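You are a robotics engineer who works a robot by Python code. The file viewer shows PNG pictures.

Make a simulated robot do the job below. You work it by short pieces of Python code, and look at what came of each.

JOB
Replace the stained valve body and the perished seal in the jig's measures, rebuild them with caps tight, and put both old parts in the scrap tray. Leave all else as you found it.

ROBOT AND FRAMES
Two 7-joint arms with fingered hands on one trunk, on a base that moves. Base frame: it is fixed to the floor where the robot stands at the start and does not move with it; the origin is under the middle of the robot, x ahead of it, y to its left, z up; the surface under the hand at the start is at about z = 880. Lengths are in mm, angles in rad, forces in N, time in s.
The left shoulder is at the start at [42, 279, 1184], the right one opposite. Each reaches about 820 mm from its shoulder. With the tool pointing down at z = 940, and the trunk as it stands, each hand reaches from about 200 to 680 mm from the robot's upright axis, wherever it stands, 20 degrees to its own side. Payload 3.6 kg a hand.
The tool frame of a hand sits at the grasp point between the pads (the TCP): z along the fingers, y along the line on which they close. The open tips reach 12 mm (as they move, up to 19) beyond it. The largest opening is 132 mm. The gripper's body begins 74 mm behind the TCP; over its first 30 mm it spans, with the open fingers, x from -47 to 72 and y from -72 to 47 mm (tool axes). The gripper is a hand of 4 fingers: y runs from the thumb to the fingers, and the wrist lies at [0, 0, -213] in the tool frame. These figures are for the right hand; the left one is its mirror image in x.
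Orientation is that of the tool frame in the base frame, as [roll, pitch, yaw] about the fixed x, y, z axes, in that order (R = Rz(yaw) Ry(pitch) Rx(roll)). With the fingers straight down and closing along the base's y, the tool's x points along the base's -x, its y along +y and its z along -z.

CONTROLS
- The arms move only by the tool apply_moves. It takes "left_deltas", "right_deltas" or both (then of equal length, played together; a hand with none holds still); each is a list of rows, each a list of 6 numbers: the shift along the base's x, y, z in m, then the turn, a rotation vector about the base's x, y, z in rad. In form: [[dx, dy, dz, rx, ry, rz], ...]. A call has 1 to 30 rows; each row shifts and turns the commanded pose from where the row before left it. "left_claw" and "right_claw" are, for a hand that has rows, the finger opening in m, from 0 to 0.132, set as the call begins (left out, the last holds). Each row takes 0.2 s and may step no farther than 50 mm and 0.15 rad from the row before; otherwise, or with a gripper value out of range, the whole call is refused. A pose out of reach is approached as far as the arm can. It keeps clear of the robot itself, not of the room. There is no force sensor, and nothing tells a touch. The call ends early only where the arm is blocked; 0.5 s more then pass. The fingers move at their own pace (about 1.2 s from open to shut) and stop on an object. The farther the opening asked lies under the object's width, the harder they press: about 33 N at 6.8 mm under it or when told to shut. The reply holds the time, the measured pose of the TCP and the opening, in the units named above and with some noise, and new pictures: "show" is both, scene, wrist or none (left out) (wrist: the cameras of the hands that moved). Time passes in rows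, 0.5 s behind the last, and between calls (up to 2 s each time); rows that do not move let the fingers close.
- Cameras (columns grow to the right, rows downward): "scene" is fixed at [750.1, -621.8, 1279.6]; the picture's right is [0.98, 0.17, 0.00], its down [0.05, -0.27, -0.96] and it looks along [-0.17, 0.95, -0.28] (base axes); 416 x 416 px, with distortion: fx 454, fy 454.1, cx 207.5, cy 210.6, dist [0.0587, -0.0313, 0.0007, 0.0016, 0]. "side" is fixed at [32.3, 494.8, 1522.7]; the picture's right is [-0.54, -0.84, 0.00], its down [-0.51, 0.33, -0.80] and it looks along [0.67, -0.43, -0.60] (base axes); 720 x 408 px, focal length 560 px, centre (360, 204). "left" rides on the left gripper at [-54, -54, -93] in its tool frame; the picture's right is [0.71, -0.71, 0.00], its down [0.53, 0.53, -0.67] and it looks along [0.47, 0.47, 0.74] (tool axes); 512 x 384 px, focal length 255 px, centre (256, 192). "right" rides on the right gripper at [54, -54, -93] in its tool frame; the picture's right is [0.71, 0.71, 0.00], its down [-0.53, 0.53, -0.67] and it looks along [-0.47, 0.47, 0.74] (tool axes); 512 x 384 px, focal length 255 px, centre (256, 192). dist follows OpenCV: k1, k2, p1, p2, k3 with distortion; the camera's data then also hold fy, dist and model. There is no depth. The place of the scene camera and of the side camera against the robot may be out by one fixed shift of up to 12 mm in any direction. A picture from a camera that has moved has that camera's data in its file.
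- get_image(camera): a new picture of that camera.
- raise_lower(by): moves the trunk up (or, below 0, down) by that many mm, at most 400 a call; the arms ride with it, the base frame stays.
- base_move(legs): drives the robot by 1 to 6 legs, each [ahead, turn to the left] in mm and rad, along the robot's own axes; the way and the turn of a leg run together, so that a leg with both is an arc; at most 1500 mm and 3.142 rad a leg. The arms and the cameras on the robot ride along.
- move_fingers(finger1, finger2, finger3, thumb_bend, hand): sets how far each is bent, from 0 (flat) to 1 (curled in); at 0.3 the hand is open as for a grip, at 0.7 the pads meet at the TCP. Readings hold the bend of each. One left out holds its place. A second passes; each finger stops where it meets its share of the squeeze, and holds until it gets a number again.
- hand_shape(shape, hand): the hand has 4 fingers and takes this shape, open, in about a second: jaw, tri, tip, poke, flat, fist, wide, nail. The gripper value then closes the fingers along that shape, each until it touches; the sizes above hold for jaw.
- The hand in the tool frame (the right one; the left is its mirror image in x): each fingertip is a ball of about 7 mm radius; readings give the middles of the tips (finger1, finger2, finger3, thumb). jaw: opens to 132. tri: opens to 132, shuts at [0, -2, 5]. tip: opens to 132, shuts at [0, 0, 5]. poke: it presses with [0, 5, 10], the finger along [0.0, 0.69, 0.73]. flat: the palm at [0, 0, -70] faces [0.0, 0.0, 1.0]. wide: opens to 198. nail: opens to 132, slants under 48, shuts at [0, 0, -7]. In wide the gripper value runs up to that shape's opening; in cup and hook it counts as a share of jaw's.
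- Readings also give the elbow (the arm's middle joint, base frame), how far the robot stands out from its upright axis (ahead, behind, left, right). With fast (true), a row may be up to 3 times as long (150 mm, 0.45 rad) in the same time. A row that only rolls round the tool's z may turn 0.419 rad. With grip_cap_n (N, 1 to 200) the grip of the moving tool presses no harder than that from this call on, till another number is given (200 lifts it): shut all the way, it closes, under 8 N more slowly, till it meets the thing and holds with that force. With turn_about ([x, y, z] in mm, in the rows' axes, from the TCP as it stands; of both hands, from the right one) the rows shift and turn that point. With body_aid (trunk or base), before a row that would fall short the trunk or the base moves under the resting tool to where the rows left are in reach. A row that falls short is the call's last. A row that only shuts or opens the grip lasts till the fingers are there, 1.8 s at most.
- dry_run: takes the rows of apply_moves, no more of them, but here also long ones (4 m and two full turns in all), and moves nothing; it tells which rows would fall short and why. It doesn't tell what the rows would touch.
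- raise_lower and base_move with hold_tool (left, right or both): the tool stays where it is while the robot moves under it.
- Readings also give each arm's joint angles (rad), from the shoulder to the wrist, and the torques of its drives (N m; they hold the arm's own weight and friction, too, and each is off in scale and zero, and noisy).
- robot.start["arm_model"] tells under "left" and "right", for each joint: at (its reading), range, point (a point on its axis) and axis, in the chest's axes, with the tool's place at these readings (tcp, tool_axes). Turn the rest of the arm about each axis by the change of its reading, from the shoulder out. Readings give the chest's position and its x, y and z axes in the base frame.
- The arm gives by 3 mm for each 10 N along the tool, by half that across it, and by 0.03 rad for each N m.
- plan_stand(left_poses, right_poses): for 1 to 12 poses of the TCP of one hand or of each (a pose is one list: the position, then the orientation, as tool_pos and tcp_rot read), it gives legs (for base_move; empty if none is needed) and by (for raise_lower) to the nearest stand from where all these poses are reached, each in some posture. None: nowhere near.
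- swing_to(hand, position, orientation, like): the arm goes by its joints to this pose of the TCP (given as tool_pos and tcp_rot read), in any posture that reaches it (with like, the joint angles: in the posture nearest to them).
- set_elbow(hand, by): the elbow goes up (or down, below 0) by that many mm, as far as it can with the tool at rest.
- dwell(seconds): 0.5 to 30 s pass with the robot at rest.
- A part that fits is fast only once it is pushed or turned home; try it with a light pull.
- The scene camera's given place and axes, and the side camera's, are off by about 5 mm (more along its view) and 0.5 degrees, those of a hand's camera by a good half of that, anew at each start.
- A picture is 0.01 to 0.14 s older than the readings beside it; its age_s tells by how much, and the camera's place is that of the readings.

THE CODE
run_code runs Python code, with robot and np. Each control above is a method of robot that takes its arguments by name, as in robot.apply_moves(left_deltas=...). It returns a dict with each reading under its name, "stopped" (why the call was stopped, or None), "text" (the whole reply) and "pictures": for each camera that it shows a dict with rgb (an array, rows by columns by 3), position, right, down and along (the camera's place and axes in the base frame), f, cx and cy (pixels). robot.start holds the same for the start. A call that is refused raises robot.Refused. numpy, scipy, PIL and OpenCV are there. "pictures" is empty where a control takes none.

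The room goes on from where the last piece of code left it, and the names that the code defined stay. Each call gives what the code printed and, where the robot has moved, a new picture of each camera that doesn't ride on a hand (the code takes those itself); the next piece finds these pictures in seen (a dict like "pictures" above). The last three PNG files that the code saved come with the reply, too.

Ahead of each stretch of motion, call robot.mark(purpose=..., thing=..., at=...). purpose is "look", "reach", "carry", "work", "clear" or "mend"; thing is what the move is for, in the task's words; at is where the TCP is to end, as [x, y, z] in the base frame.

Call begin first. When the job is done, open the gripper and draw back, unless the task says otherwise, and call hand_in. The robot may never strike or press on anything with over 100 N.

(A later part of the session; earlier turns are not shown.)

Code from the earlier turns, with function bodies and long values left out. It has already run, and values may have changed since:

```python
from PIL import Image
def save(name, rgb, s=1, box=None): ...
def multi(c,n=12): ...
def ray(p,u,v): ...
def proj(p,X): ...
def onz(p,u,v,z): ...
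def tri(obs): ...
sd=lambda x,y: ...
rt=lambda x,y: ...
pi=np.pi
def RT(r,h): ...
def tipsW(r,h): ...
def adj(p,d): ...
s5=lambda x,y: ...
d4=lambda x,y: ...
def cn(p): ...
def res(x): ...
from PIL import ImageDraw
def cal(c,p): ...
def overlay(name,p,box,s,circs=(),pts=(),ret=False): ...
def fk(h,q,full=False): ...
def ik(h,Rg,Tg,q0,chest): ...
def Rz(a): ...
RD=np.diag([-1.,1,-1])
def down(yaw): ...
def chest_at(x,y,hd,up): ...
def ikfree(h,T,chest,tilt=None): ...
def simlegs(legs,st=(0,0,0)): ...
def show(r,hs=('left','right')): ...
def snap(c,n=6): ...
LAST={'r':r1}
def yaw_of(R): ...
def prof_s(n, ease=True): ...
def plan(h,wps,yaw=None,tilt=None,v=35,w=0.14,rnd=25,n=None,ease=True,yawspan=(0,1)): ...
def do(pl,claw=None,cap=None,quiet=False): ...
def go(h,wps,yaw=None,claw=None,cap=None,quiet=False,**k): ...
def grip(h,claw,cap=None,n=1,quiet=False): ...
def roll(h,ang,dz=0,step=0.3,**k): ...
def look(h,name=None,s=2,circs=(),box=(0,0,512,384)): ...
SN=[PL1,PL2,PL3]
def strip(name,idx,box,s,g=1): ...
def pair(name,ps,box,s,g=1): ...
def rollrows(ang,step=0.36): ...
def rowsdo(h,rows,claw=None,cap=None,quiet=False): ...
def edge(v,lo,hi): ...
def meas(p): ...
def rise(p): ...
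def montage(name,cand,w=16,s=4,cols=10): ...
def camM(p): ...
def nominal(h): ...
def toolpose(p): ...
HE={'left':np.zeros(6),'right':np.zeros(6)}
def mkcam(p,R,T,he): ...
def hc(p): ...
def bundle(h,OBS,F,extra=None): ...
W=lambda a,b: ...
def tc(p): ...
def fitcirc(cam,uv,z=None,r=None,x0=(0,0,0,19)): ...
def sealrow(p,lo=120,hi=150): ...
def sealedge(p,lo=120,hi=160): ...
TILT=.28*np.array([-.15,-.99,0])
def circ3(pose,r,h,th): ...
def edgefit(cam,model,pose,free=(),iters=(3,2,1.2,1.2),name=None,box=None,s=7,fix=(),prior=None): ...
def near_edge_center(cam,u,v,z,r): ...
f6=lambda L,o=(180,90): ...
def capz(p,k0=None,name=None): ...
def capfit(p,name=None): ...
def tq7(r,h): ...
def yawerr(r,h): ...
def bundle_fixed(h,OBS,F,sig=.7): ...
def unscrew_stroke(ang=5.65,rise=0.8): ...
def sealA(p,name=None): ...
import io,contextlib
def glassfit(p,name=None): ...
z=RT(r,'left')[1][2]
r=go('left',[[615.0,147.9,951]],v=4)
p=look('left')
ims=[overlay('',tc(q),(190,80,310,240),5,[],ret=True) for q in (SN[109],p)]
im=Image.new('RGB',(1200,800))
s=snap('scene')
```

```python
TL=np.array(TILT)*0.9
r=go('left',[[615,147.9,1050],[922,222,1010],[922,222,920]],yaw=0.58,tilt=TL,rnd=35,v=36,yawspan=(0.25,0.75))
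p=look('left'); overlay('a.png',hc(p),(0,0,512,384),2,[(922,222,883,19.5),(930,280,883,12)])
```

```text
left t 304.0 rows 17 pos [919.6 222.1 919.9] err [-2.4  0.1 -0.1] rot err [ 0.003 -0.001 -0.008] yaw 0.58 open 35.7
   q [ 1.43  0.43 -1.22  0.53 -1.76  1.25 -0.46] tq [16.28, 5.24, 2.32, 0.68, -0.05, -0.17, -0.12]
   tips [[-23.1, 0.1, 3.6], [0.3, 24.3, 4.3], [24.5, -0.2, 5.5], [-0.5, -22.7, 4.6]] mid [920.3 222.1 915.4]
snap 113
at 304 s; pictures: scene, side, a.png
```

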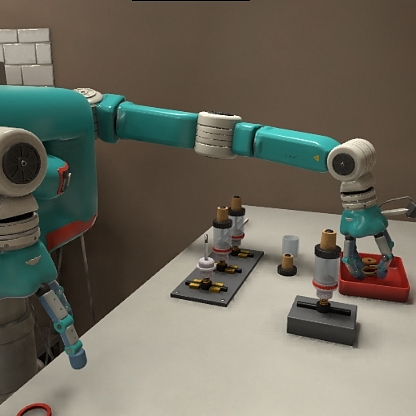

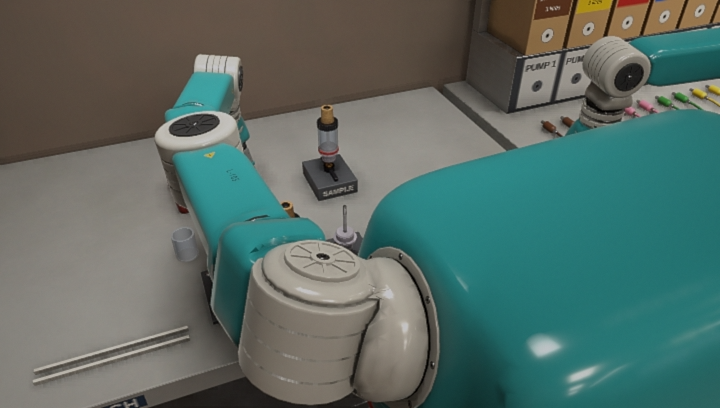

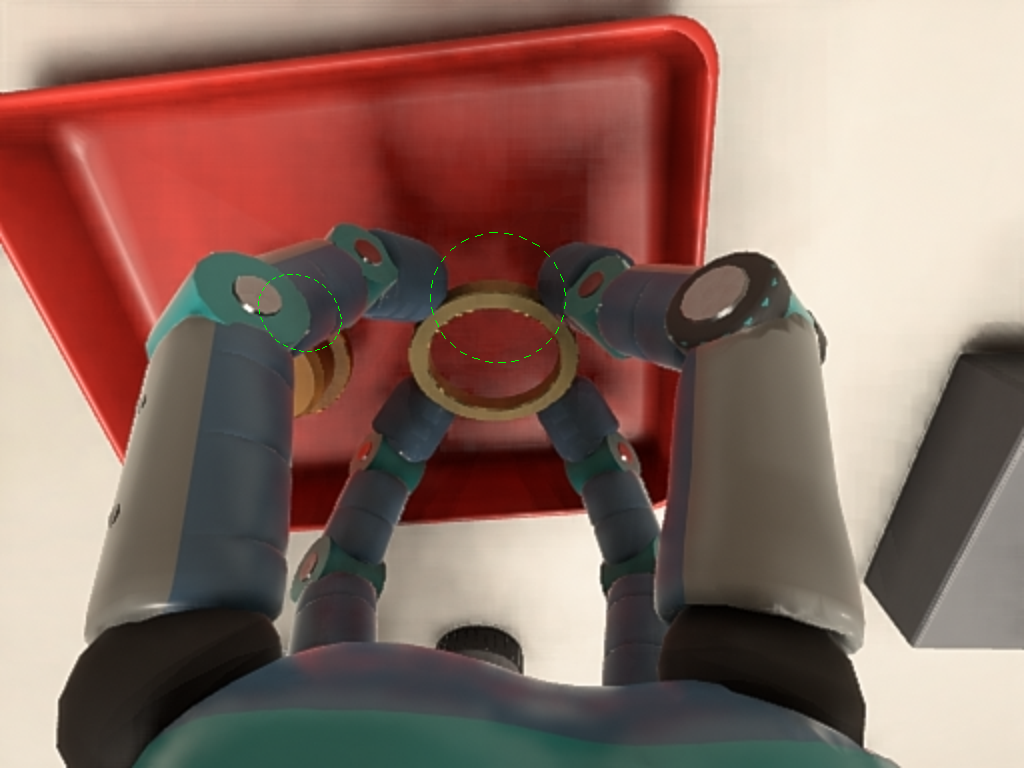

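```python
r=go('left',[[922,223,901.5]],tilt=TL,v=8)
robot.mark(purpose='clear',thing="perished seal",at=[910,226,960])
r=grip('left',48)
p=look('left'); overlay('a.png',hc(p),(0,0,512,384),2,[])
```

```text
left t 305.1 rows 4 pos [919.1 224.  900.6] err [-2.9  1.  -0.9] rot err [ 0.003 -0.001 -0.008] yaw 0.58 open 35.7
   q [ 1.4   0.41 -1.22  0.5  -1.76  1.22 -0.48] tq [17.16, 4.52, 2.26, 0.16, 0.03, -0.2, -0.23]
   tips [[-24.6, 0.0, 5.0], [0.3, 24.3, 4.3], [24.5, -0.2, 5.5], [-0.5, -22.7, 4.6]] mid [920.2 224.2 895.9]
left t 306.3 rows 1 pos [919.4 223.6 901.8] err [-2.6  0.6  0.3] rot err [ 0.002  0.    -0.008] yaw 0.58 open 48.3
   q [ 1.41  0.41 -1.22  0.5  -1.76  1.22 -0.48] tq [15.82, 4.43, 2.15, 0.08, 0.14, -0.05, -0.18]
   tips [[-29.8, 0.5, 5.2], [-0.6, 30.1, 5.0], [30.8, 0.2, 4.5], [0.3, -29.5, 5.1]] mid [920.3 223.6 896.9]
snap 114
at 306 s; pictures: scene, side, a.png
```

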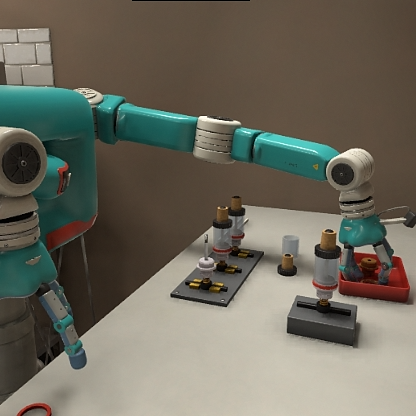

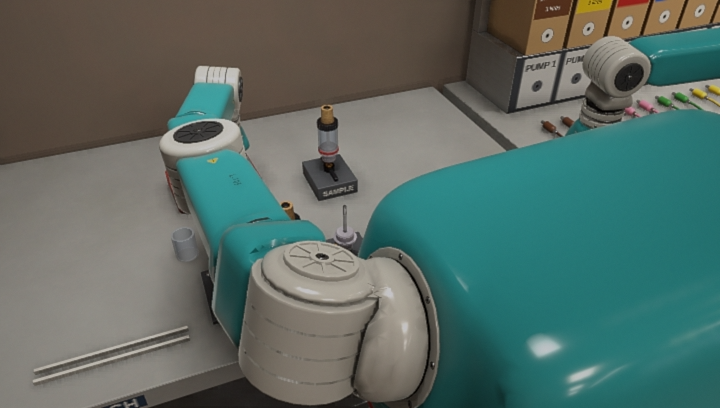

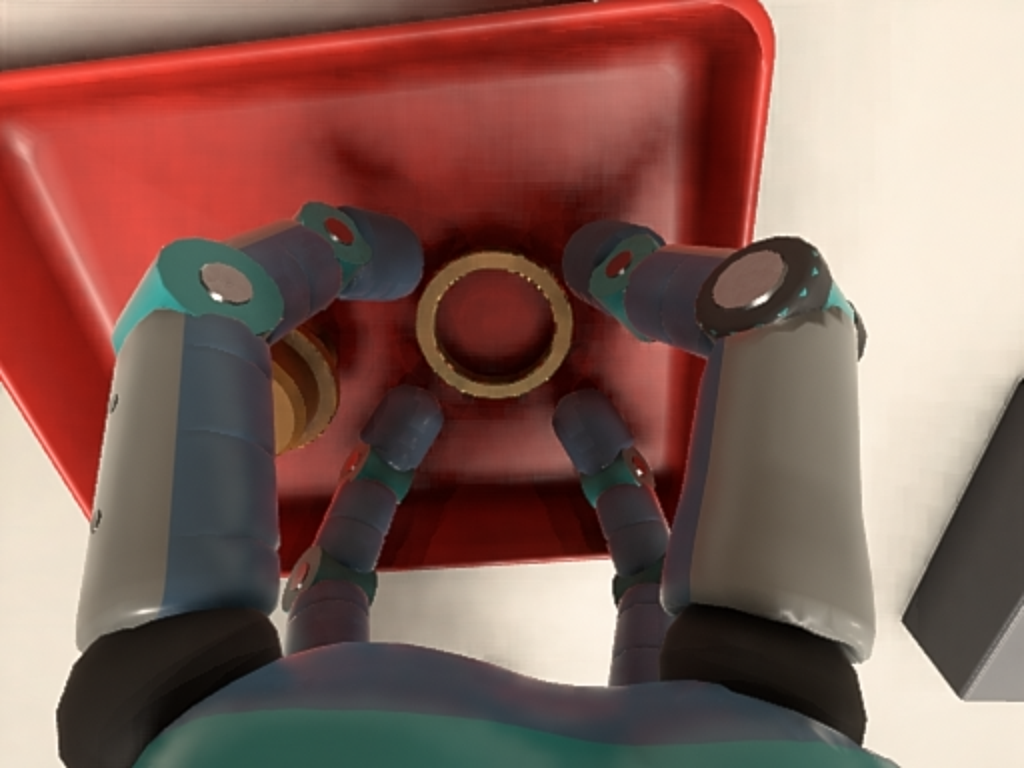

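```python
pr=look('right')
k,_=edgefit(hc(pr),[[19.5,-5,[(-50,50)]],[19.5,0,[(70,180),(-180,-70)]],[15.3,0,[(-80,80)]]],[470.5,-212.5,885.5,0,0],iters=(3,2,1.5),name='a.png',box=(210,55,290,135),s=10)
PL=plan('left',[[915,224,965],[770.7,361.2,975],[770.7,361.2,945]],yaw=0.58,rnd=30,v=35,yawspan=(0.25,0.9))
print(robot.dry_run(left_deltas=PL[0])['text'][:200])
```

```text
snap 115
pose [ 468.741 -212.937  886.527   -0.007    0.001] rms 0.14 [(19.5, -5), (19.5, 0), (15.3, 0)]
every row is in reach
left fingertips at the last pose, as now bent (base frame): [[794.0, 377.0, 940.0], [753.0, 386.0, 940.0], [743.0, 344.0, 940.0], [785.0, 336.0, 940.0]]
at 306 s; pictures: scene, side, a.png
```

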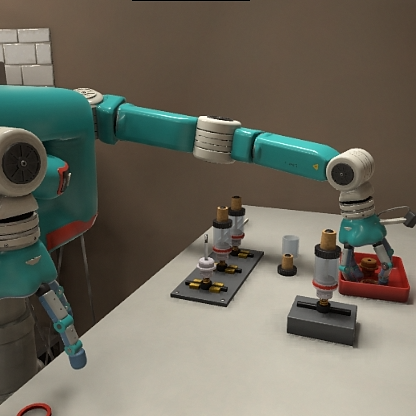

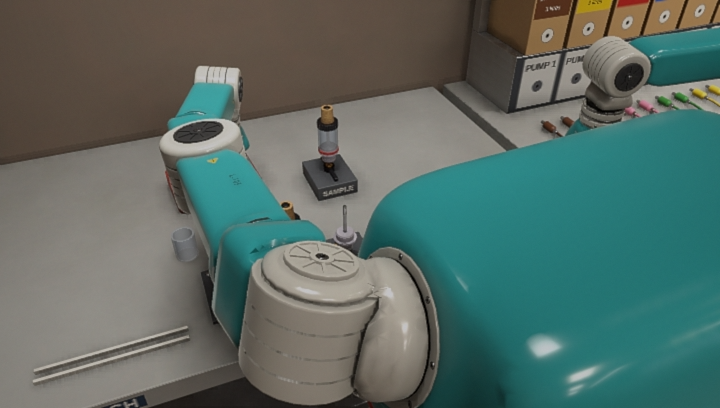

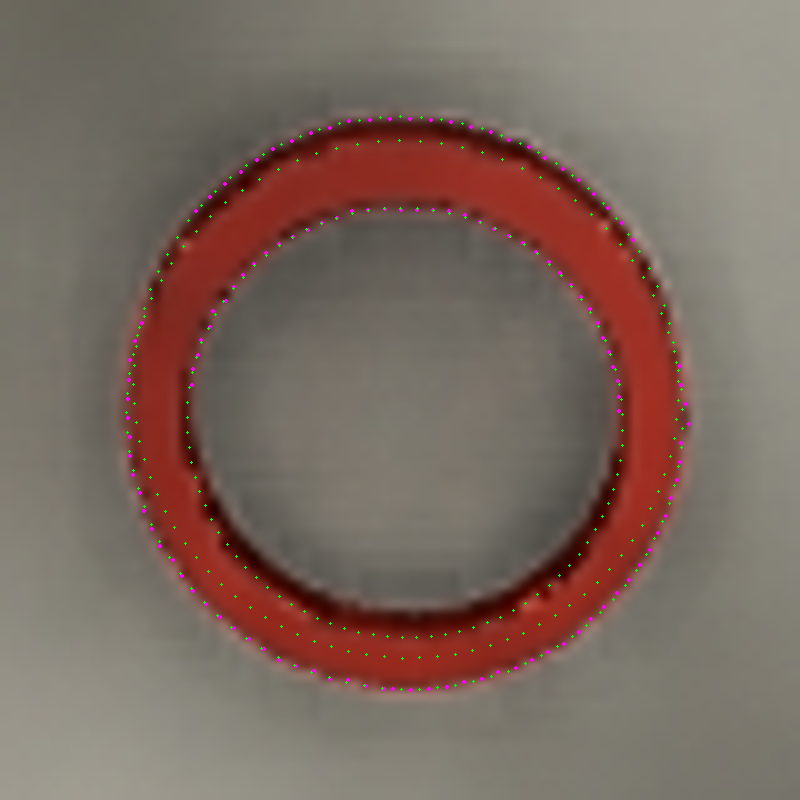

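```python
robot.mark(purpose='reach',thing="spare seal (right hand); glass (left hand)",at=[469,-213,900])
r=robot.hand_shape(shape='nail',hand='right'); LAST['r']=r
print(r['right_fingertips'],r['right_opening'],RT(r,'right')[1])
PR=plan('right',[[470.5,-212.2,904]],yaw=-0.19,n=len(PL[0]))
r=do({'left':PL,'right':PR},claw={'right':48})
pr=look('right'); overlay('a.png',hc(pr),(0,0,512,384),2,[(468.8,-212.8,886,19.5)])
pl_=look('left'); overlay('b.png',hc(pl_),(0,0,512,384),2,[(770.1,360,924.8,18.15)])
```

```text
[[96.3, 0.3, -8.6], [-0.4, 71.6, 5.1], [-96.5, -0.2, -8.6], [0.7, -72.5, 5.1]] 132.1 [ 466.7 -211.2  975.9]
left t 309.9 rows 11 pos [767.9 359.  943.9] err [-2.8 -2.2 -1.1] rot err [ 0.001 -0.003 -0.005] yaw 0.58 open 48.3
   q [ 1.24  1.1  -1.18  1.51 -1.59  1.5  -0.18] tq [12.34, 5.55, 4.94, 0.02, -0.07, -0.1, -0.23]
   tips [[-29.8, 0.5, 5.2], [-0.6, 30.1, 5.0], [31.8, -0.1, 5.2], [0.2, -30.9, 5.2]] mid [767.6 358.7 938.7]
right t 309.9 rows 11 pos [ 469.5 -212.9  904.7] err [-1.  -0.7  0.7] rot err [ 0.003 -0.002  0.001] yaw -0.19 open 48.4
   q [ 1.02  1.29 -1.17  2.4   1.37 -1.43 -0.2 ] tq [8.55, 5.13, 4.28, 1.72, -0.04, -0.16, -0.04]
   tips [[95.6, -0.4, -9.9], [-0.6, 29.5, -7.7], [-95.9, -0.1, -9.3], [-0.3, -30.4, -6.9]] mid [ 469.7 -213.3  913.1]
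snap 116
snap 117
at 310 s; pictures: scene, side, a.png, b.png
```

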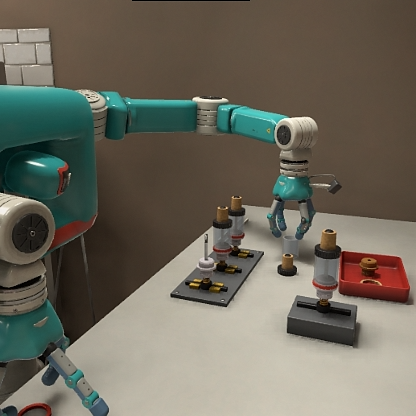

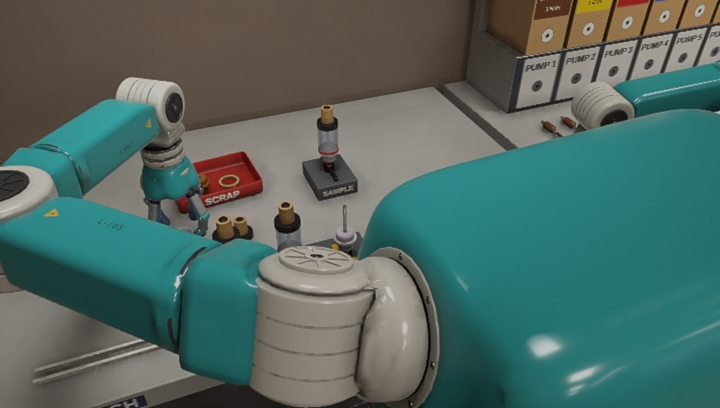

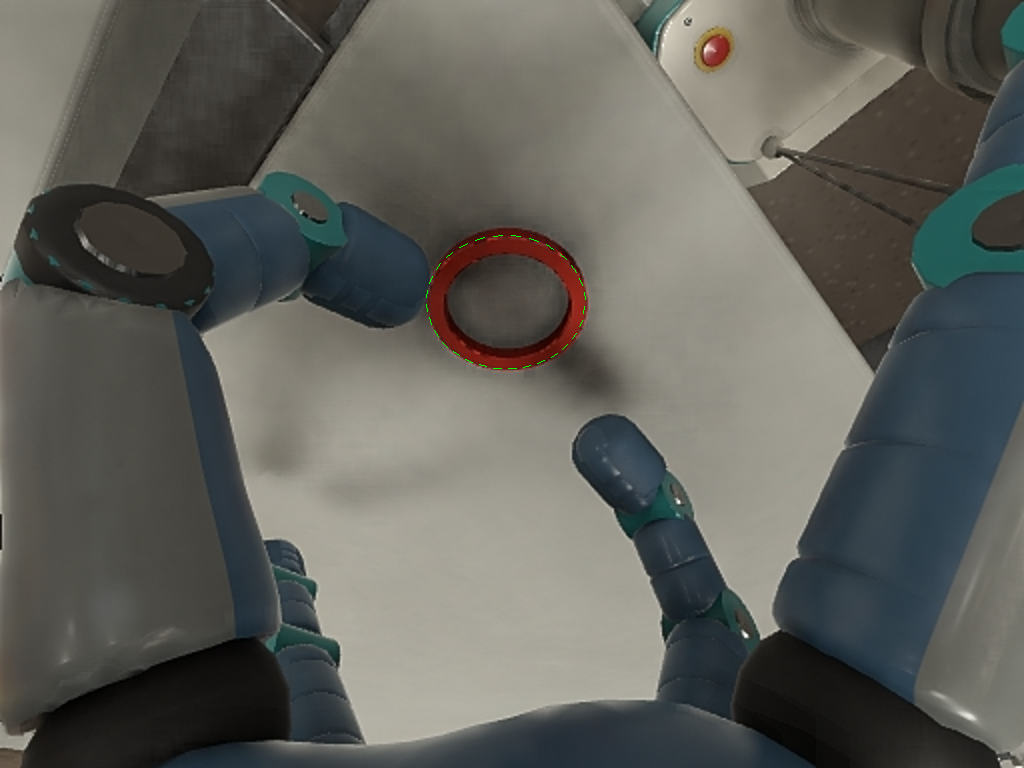

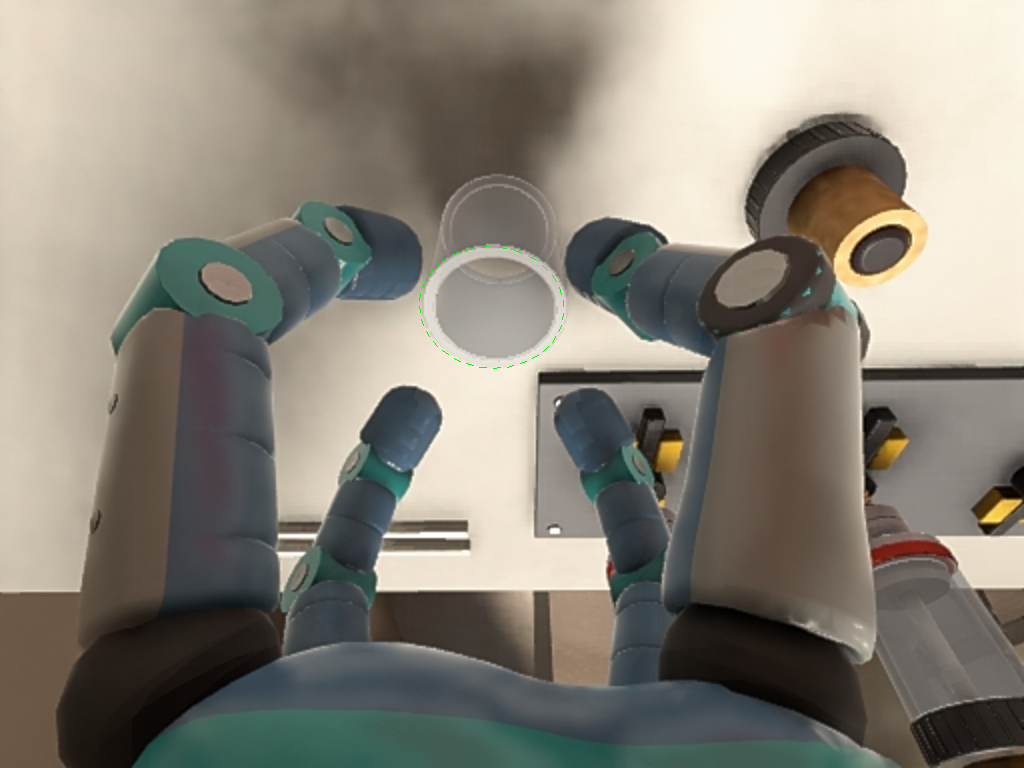

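```python
RM=[[19.5,-5,[(-50,50)]],[19.5,0,[(70,180),(-180,-70)]],[15.3,0,[(-80,80)]]]
k,_=edgefit(hc(pr),RM,[468.8,-212.8,886,0,0],iters=(3,2,1.5))
def tipov(p,name,box,s,rad=7):
    c=hc(p); im=overlay(None,c,box,s,ret=True); d=ImageDraw.Draw(im)
    R,T=toolpose(p); tp=np.array(p['r'][p['h']+'_fingertips'])@R.T+T
    for X in tp:
        v=X-c['position']; v/=np.linalg.norm(v); a=np.cross(v,[0,0,1]); a/=np.linalg.norm(a); b=np.cross(v,a)
        th=np.linspace(0,2*pi,50); uv=(proj(c,X+rad*(np.outer(np.cos(th),a)+np.outer(np.sin(th),b)))-box[:2])*s
        for u in uv: d.ellipse([u[0]-1,u[1]-1,u[0]+1,u[1]+1],fill=(0,255,0))
    im.save(name)
tipov(pr,'a.png',(140,90,360,280),5)
tipov(pl_,'b.png',(140,90,360,280),5)
print(HE)
```

```text
pose [ 468.769 -212.261  886.362   -0.006    0.002] rms 0.35 [(19.5, -5), (19.5, 0), (15.3, 0)]
{'left': array([ 4.42296683, -1.62918042,  3.5389823 , -0.00167692, -0.00060765, -0.00227546]), 'right': array([-2.05971078,  4.57844311,  5.23598995, -0.00059594, -0.00287612,  0.00091422])}
at 310 s; pictures: a.png, b.png
```

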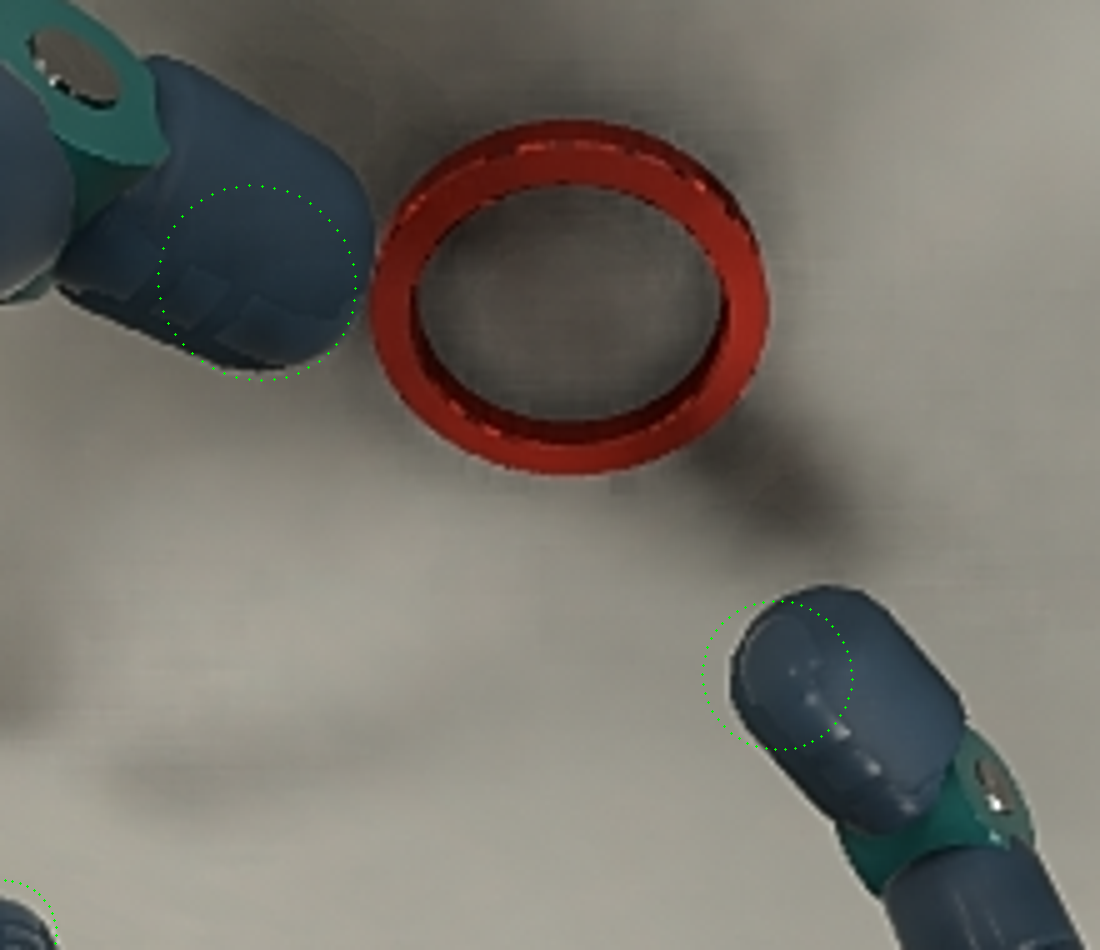

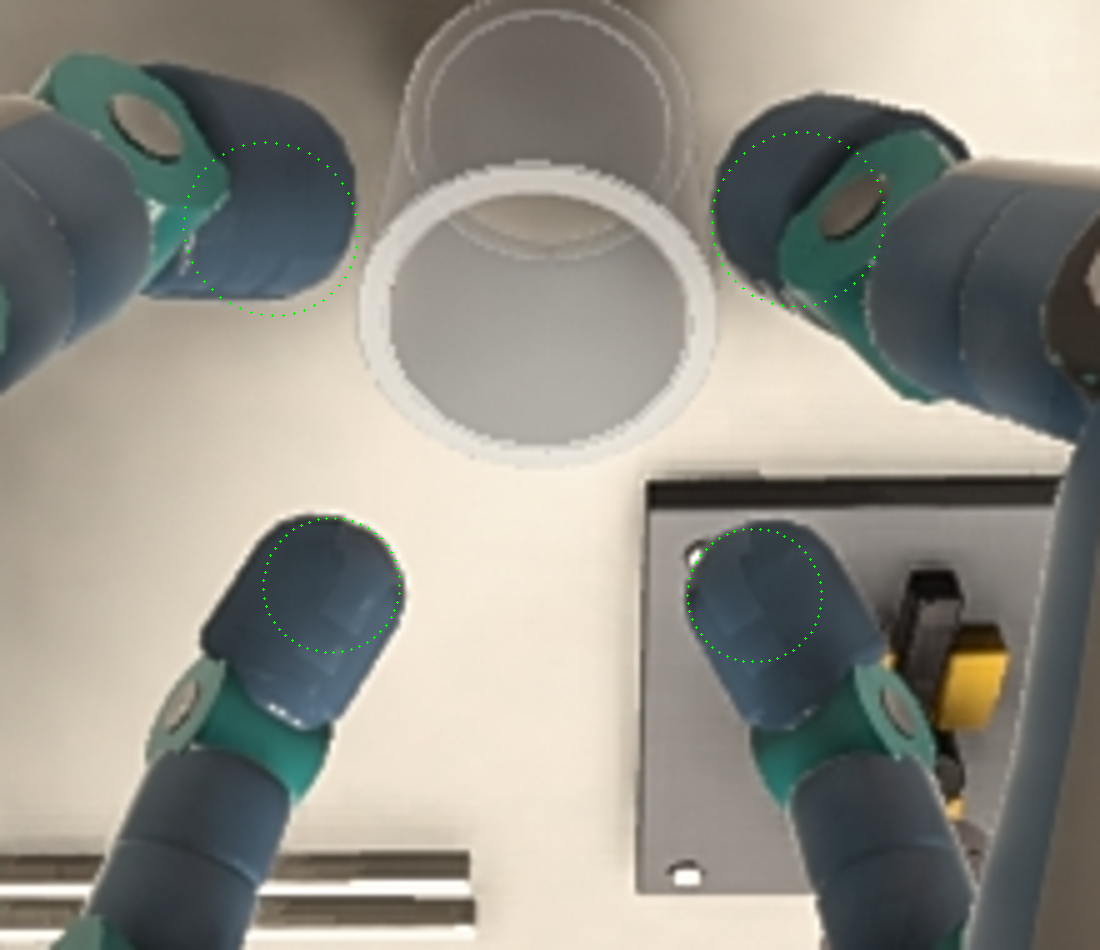

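```python
HE['right']=HE['right'].copy(); HE['right'][:2]-=1.5*np.array([.707,.707])
k,_=edgefit(hc(pr),RM,[469.8,-213.4,886,0,0],iters=(3,2,1.5))
k2,_=edgefit(hc(SN[115]),RM,[469.8,-213.8,886,0,0],iters=(3,2,1.5))
tipov(pr,'a.png',(140,90,360,280),5)
tipov(SN[115],'b.png',(0,0,512,384),2.4)
print(toolpose(pr)[1])
```

```text
pose [ 469.619 -213.496  886.346   -0.006    0.002] rms 0.36 [(19.5, -5), (19.5, 0), (15.3, 0)]
pose [ 469.582 -214.176  886.541   -0.007    0.001] rms 0.14 [(19.5, -5), (19.5, 0), (15.3, 0)]
[ 469.41644952 -212.66600246  905.0041637 ]
at 310 s; pictures: a.png, b.png
```

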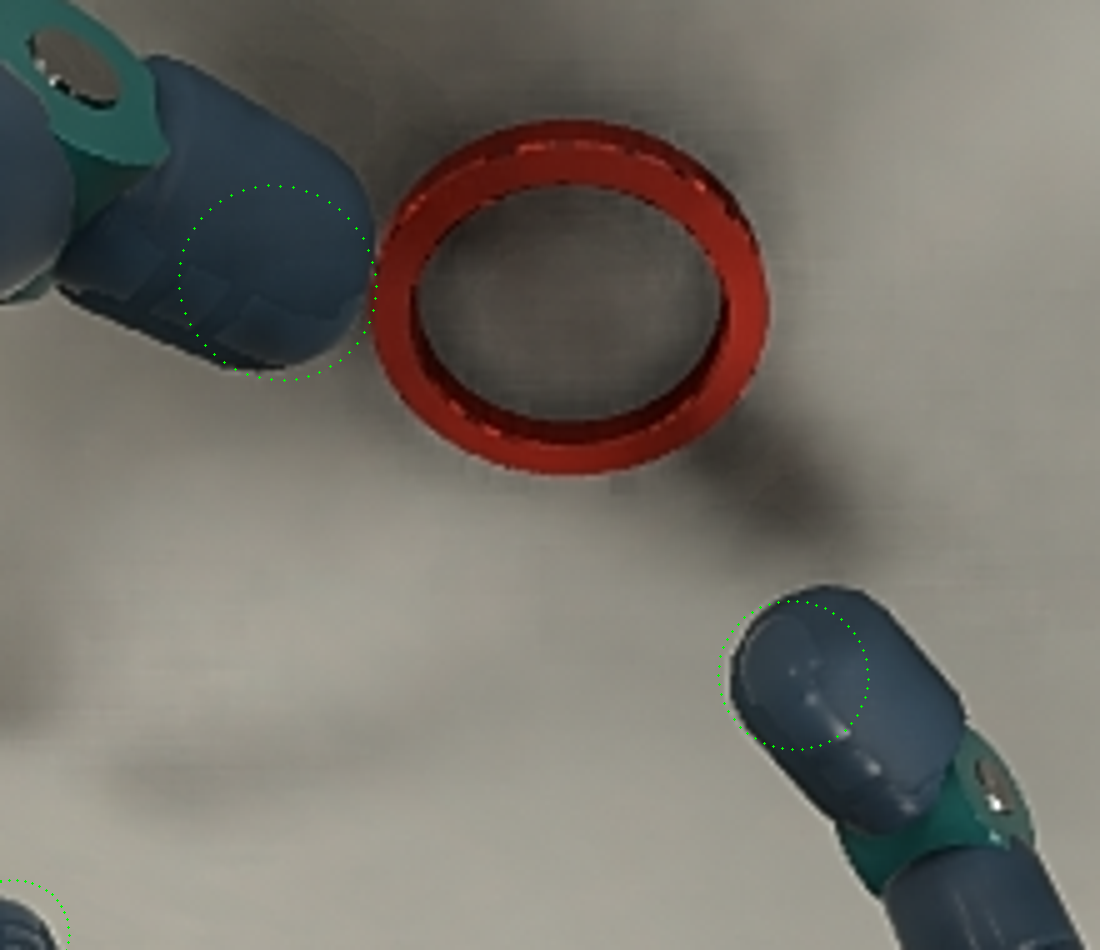

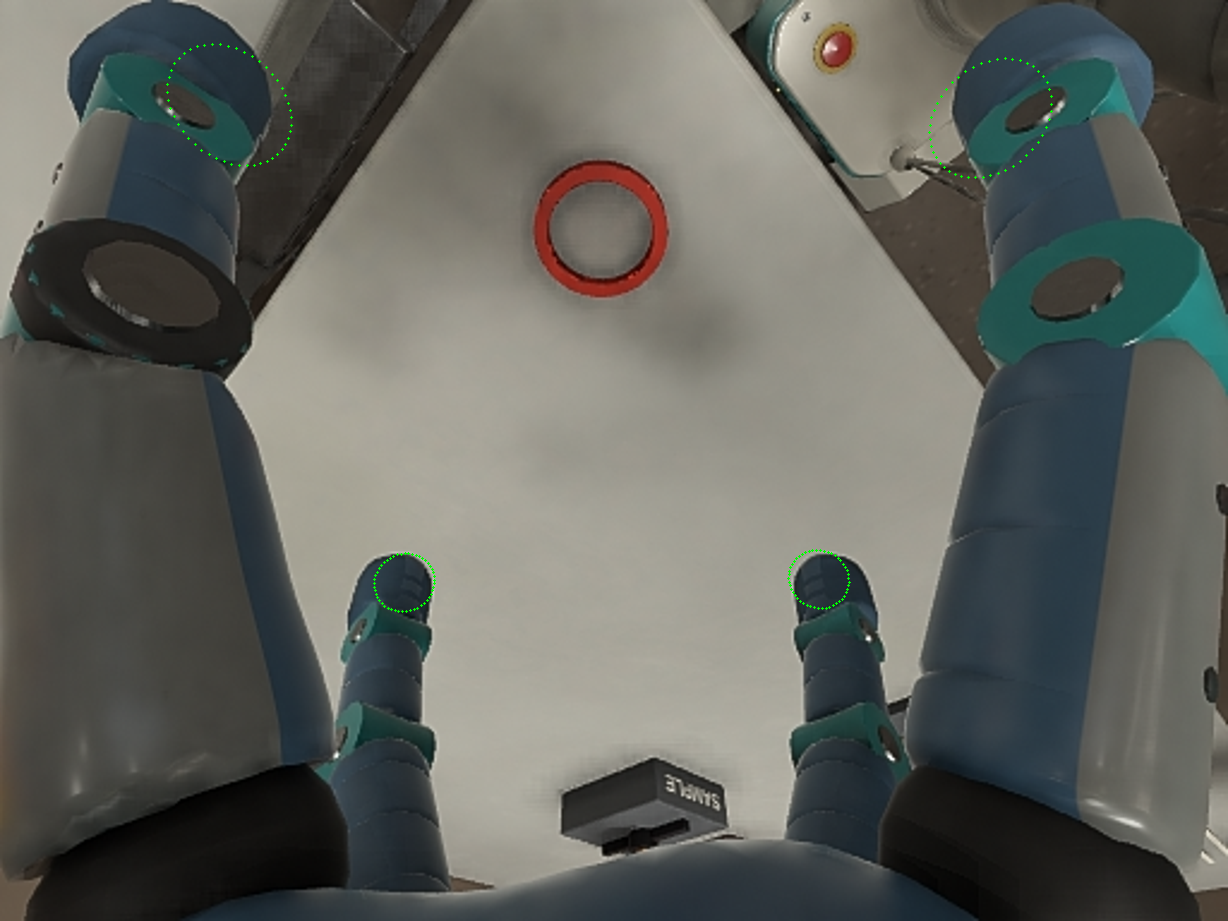

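```python
r=go('right',[[470.5,-212.7,878.8]],yaw=-0.19,v=7)
pr=look('right')
try: k,_=edgefit(hc(pr),[[19.5,-5,[(-20,50)]],[19.5,0,[(70,100),(170,180),(-180,-80)]],[15.3,0,[(-30,80)]]],[469.6,-213.6,886,0,0],iters=(3,2,1.5))
except Exception as e: print(e)
overlay('a.png',hc(pr),(140,90,360,280),5,[(469.6,-213.6,886,19.5)])
```

```text
right t 311.2 rows 5 pos [ 469.1 -212.7  879. ] err [-1.4  0.   0.2] rot err [ 0.003 -0.004  0.001] yaw -0.19 open 48.6
   q [ 0.97  1.26 -1.21  2.37  1.28 -1.4  -0.2 ] tq [7.28, 5.09, 3.5, 1.33, -0.1, 0.04, -0.12]
   tips [[95.6, -0.4, -9.9], [-0.6, 29.5, -7.7], [-95.9, -0.1, -9.3], [-0.3, -30.4, -6.9]] mid [ 469.3 -213.1  887.4]
snap 118
pose [ 470.136 -213.314  885.898    0.001    0.005] rms 0.44 [(19.5, -5), (19.5, 0), (15.3, 0)]
at 311 s; pictures: scene, side, a.png
```

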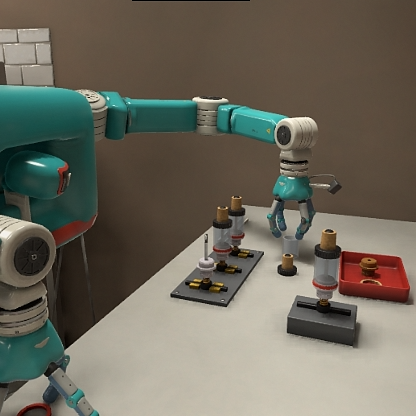

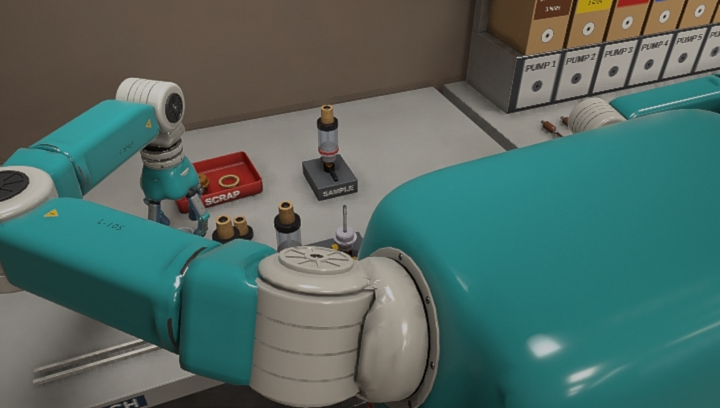

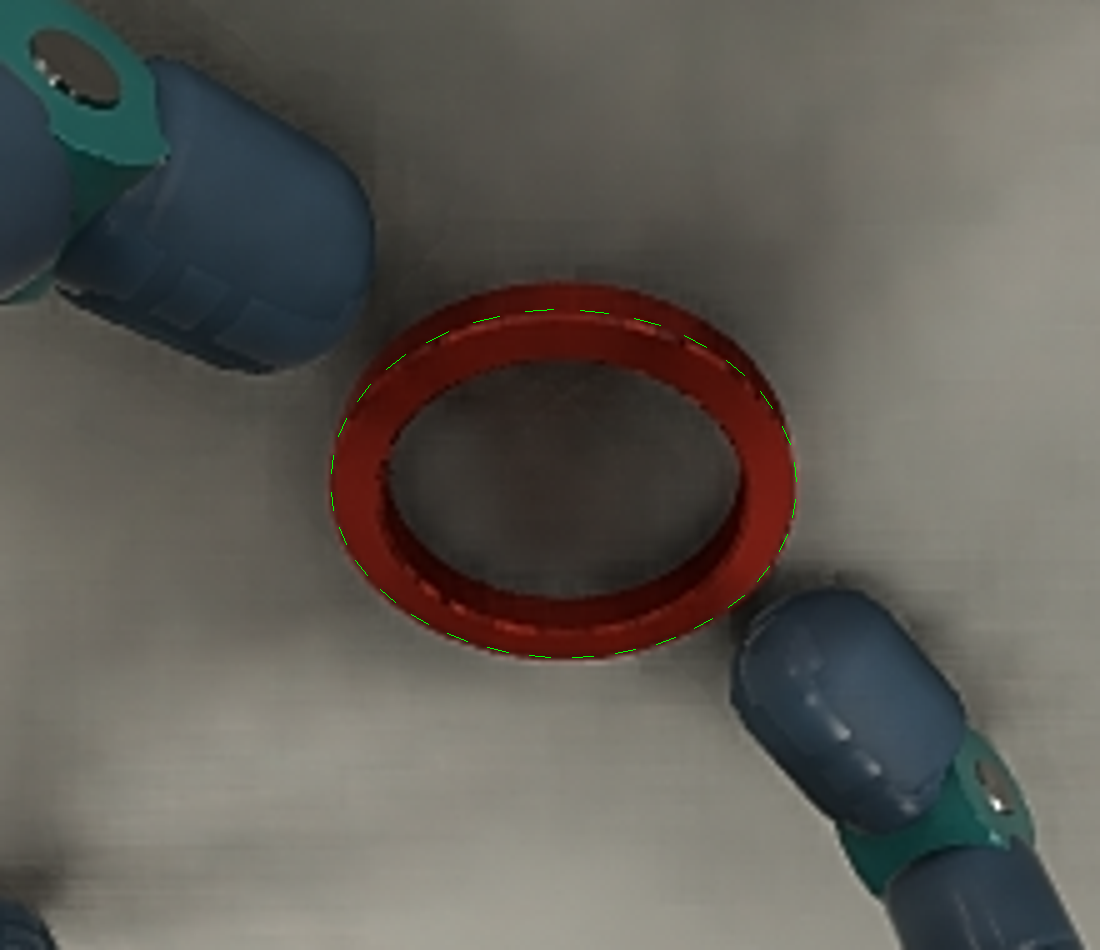

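```python
r=go('right',[[470.7,-212.7,877.4]],yaw=-0.19,v=7)
r=grip('right',0,cap=5)
pr=look('right')
overlay('a.png',hc(pr),(140,90,360,280),5,[(469.6,-213.6,886,19.5)])
```

```text
right t 311.8 rows 1 pos [ 469.1 -212.7  879. ] err [-1.6  0.   1.6] rot err [ 0.002 -0.003  0.001] yaw -0.19 open 48.7
   q [ 0.97  1.26 -1.21  2.37  1.29 -1.41 -0.2 ] tq [8.05, 5.04, 3.48, 1.73, 0.07, -0.22, -0.03]
   tips [[95.6, -0.4, -9.9], [-0.2, 31.5, -7.8], [-95.9, -0.1, -9.3], [-0.3, -30.4, -6.9]] mid [ 469.3 -212.6  887.5]
right t 312.5 rows 1 pos [ 468.9 -212.8  878.9] err [-1.8 -0.1  1.5] rot err [ 0.002 -0.003  0.001] yaw -0.19 open 36.8
   q [ 0.97  1.26 -1.21  2.37  1.29 -1.41 -0.2 ] tq [8.04, 5.65, 3.74, 1.84, 0.13, -0.07, -0.06]
   tips [[95.6, -0.4, -9.9], [-0.2, 24.7, -7.0], [-95.9, -0.1, -9.3], [-0.2, -24.8, -7.5]] mid [ 469.  -213.   887.3]
snap 119
at 313 s; pictures: scene, side, a.png
```

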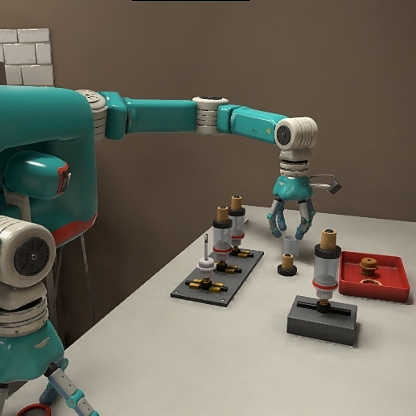

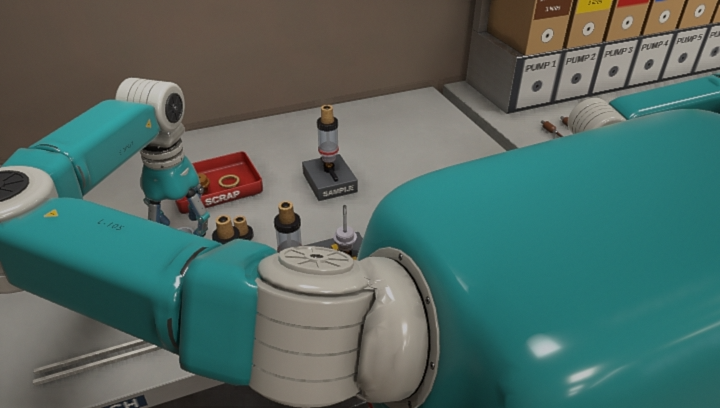

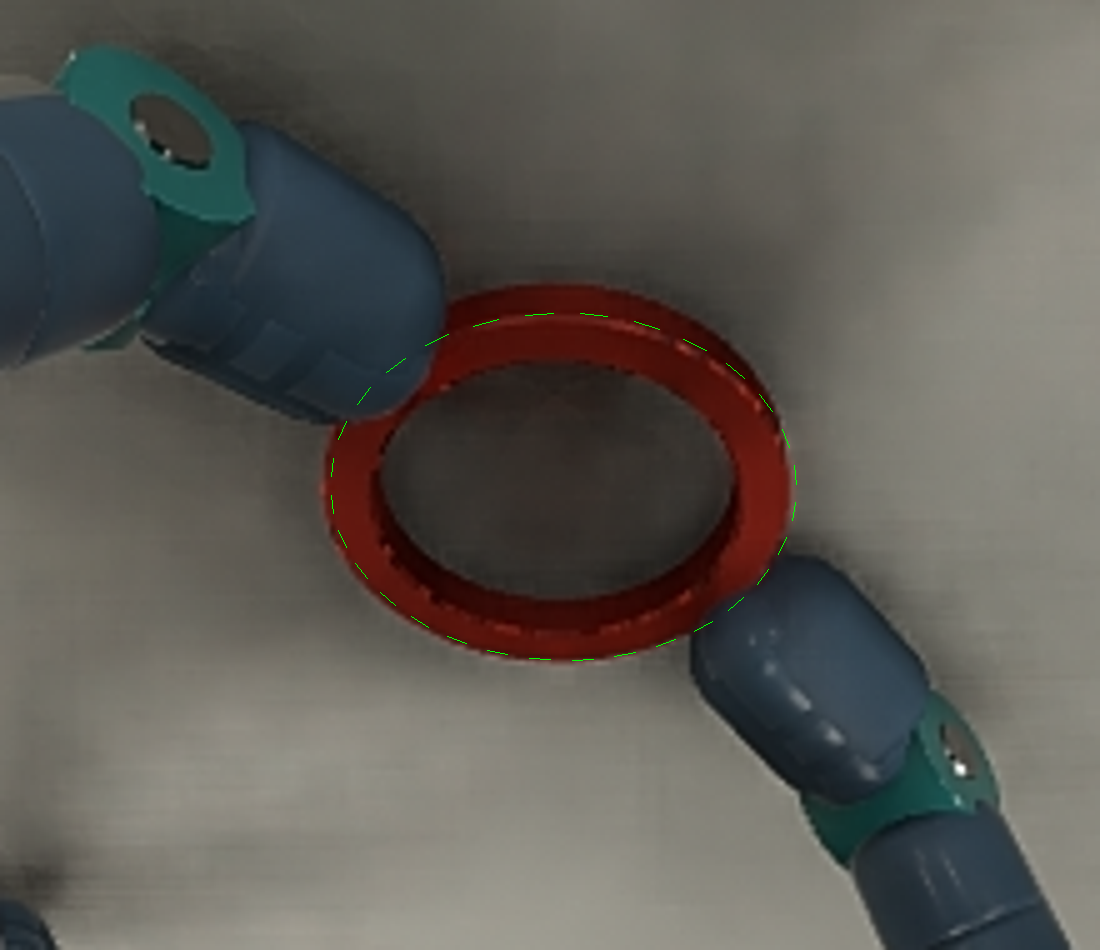

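```python
robot.mark(purpose='carry',thing="spare seal, onto the valve body of the open measure",at=[614,147,933])
r=rowsdo('right',[[0,0,.004,0,0,0],[0,0,.008,0,0,0],[0,0,.008,0,0,0],[0,0,.008,0,0,0]])
pr=look('right')
RM2=[[19.5,-5,[(-20,50)]],[19.5,0,[(70,100),(170,180),(-180,-90)]],[15.3,0,[(-20,80)]],[15.3,-5,[(130,180),(-180,-120)]]]
def ringfit(p,name=None):
    best=None
    for z0 in (5,7,9):
      for x0 in (-1,1,3):
        with contextlib.redirect_stdout(io.StringIO()) as f: k,_=edgefit(tc(p),RM2,[x0,0,z0,0,0],iters=(3,2,1.2))
        rms=float(f.getvalue().split('rms')[1].split()[0])
        if best is None or rms<best[0]: best=(rms,k)
    if name:
        with contextlib.redirect_stdout(io.StringIO()) as f: edgefit(tc(p),RM2,best[1],iters=(1.2,),name=name,box=(170,100,340,270),s=6)
    R,T=toolpose(p); X=T+R@RD.T@best[1][:3]; print('ring',best[1].round(3),'rms',best[0],'top',X.round(1)); return best[1]
ringfit(SN[119]); kr=ringfit(pr,'a.png')
```

```text
right t 313.8 rows 4 pos [ 470.7 -213.1  907.1] err [ 0.  -0.4  1.7] rot err [ 0.003 -0.004  0.001] yaw -0.19 open 35.0
   q [ 1.02  1.29 -1.17  2.4   1.37 -1.44 -0.2 ] tq [8.89, 5.06, 4.37, 1.41, 0.07, -0.21, -0.04]
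   tips [[82.9, 0.1, 0.5], [-0.2, 23.1, -7.3], [-83.4, 0.0, 1.8], [-0.2, -24.8, -7.5]] mid [ 470.8 -213.5  910.2]
snap 120
ring [ 2.703 -0.068  6.151  0.022 -0.02 ] rms 0.65 top [ 471.2 -213.5  885.1]
ring [ 3.18  -0.411  5.148  0.051 -0.062] rms 0.71 top [ 473.4 -213.5  912.4]
at 314 s; pictures: scene, side, a.png
```

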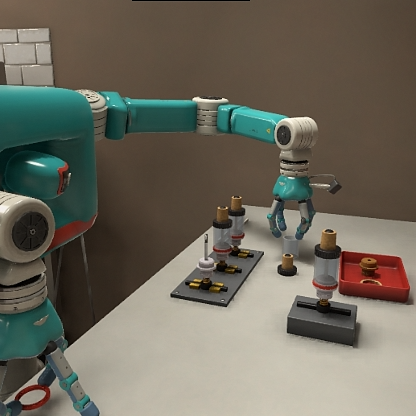

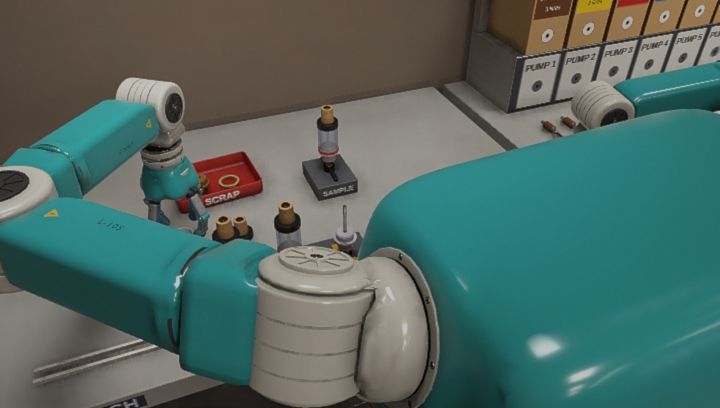

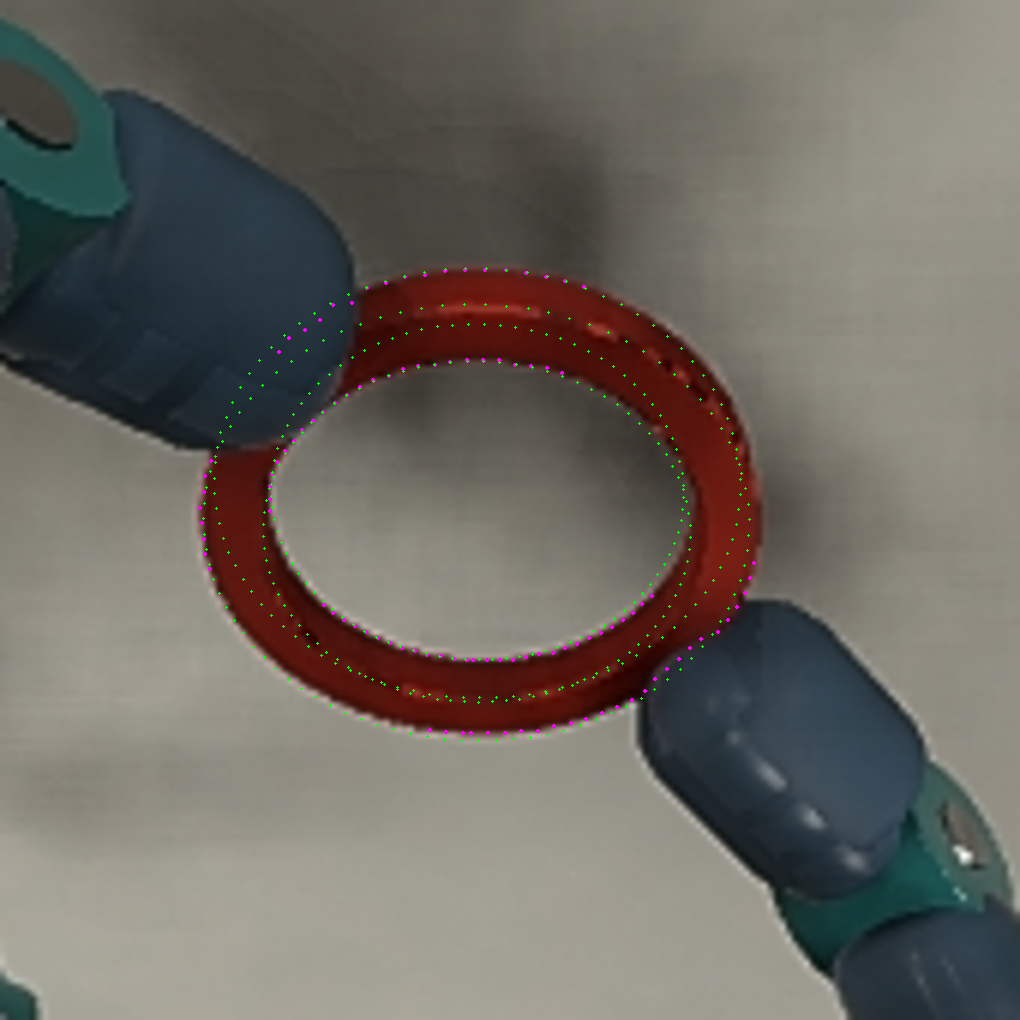

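```python
RM2=[[19.5,-5,[(-55,14)]],[19.5,0,[(85,180),(-180,-166),(-104,-70)]],[15.3,0,[(-80,18)]],[15.3,-5,[(110,180),(-180,-110)]]]
ringfit(SN[119]); ringfit(SN[120]); pr=look('right'); kr=ringfit(pr,'a.png')
PR=plan('right',[[470.7,-212.7,1030],[613.5,147.2,1040],[613.5,147.2,985]],yaw=-0.19,rnd=45,v=28)
print(len(PR[0]),robot.dry_run(right_deltas=PR[0])['text'][:500])
print(LAST['r']['text'])
```

```text
ring [ 2.149  0.011  6.587  0.014 -0.023] rms 0.57 top [ 470.6 -213.4  885.5]
ring [ 2.323 -0.652  6.191  0.043 -0.052] rms 0.59 top [ 472.5 -213.6  913.5]
snap 121
ring [ 2.32  -0.653  6.192  0.043 -0.052] rms 0.59 top [ 472.5 -213.6  913.5]
23 every row is in reach
right fingertips at the last pose, as now bent (base frame): [[531.0, 162.0, 985.0], [617.0, 169.0, 993.0], [694.0, 131.0, 985.0], [608.0, 123.0, 993.0]]
time: 313.8
left_tool_pos: [767.9, 359.2, 943.7]
left_tcp_rot: [3.139, 0.003, -2.57]
left_opening: 48.3
left_shape: jaw
left_bend: [0.56, 0.56, 0.55, 0.55]
left_fingertips: [[-29.8, 0.5, 5.2], [-0.6, 30.1, 5.0], [31.8, -0.1, 5.2], [0.2, -30.9, 5.2]]
left_joint angles: [1.241, 1.098, -1.178, 1.511, -1.59, 1.504, -0.182]
left_joint torques: [12.75, 5.59, 5.05, 0.1, 0.09, -0.05, -0.19]
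left_elbow: [549.7, 549.0, 1176.7]
right_tool_pos: [470.7, -213.1, 907.1]
right_tcp_rot: [3.138, 0.003, 2.953]
right_opening: 35.0
right_shape: nail
right_bend: [0.18, 0.65, 0.18, 0.53]
right_fingertips: [[82.9, 0.1, 0.5], [-0.2, 23.1, -7.3], [-83.4, 0.0, 1.8], [-0.2, -24.8, -7.5]]
right_joint angles: [1.023, 1.29, -1.166, 2.398, 1.374, -1.438, -0.202]
right_joint torques: [8.89, 5.06, 4.37, 1.41, 0.07, -0.21, -0.04]
right_elbow: [333.4, -464.8, 1165.8]
right joints allow a turn about the tool's z of: [3.316, -2.793]
trunk travel left (down, up): [-450.0, 226.0]
robot x, y, heading: [206.9, 102.4, -0.146]
stands out: [624.0, 250.0, 560.0, 606.0]
chest position: [210.5, 101.5, 1172.4]
chest axes: [[0.9881, -0.152, -0.022], [0.1521, 0.9884, 0.0], [0.0217, -0.0034, 0.9998]]
at 314 s; pictures: scene, side, a.png
```

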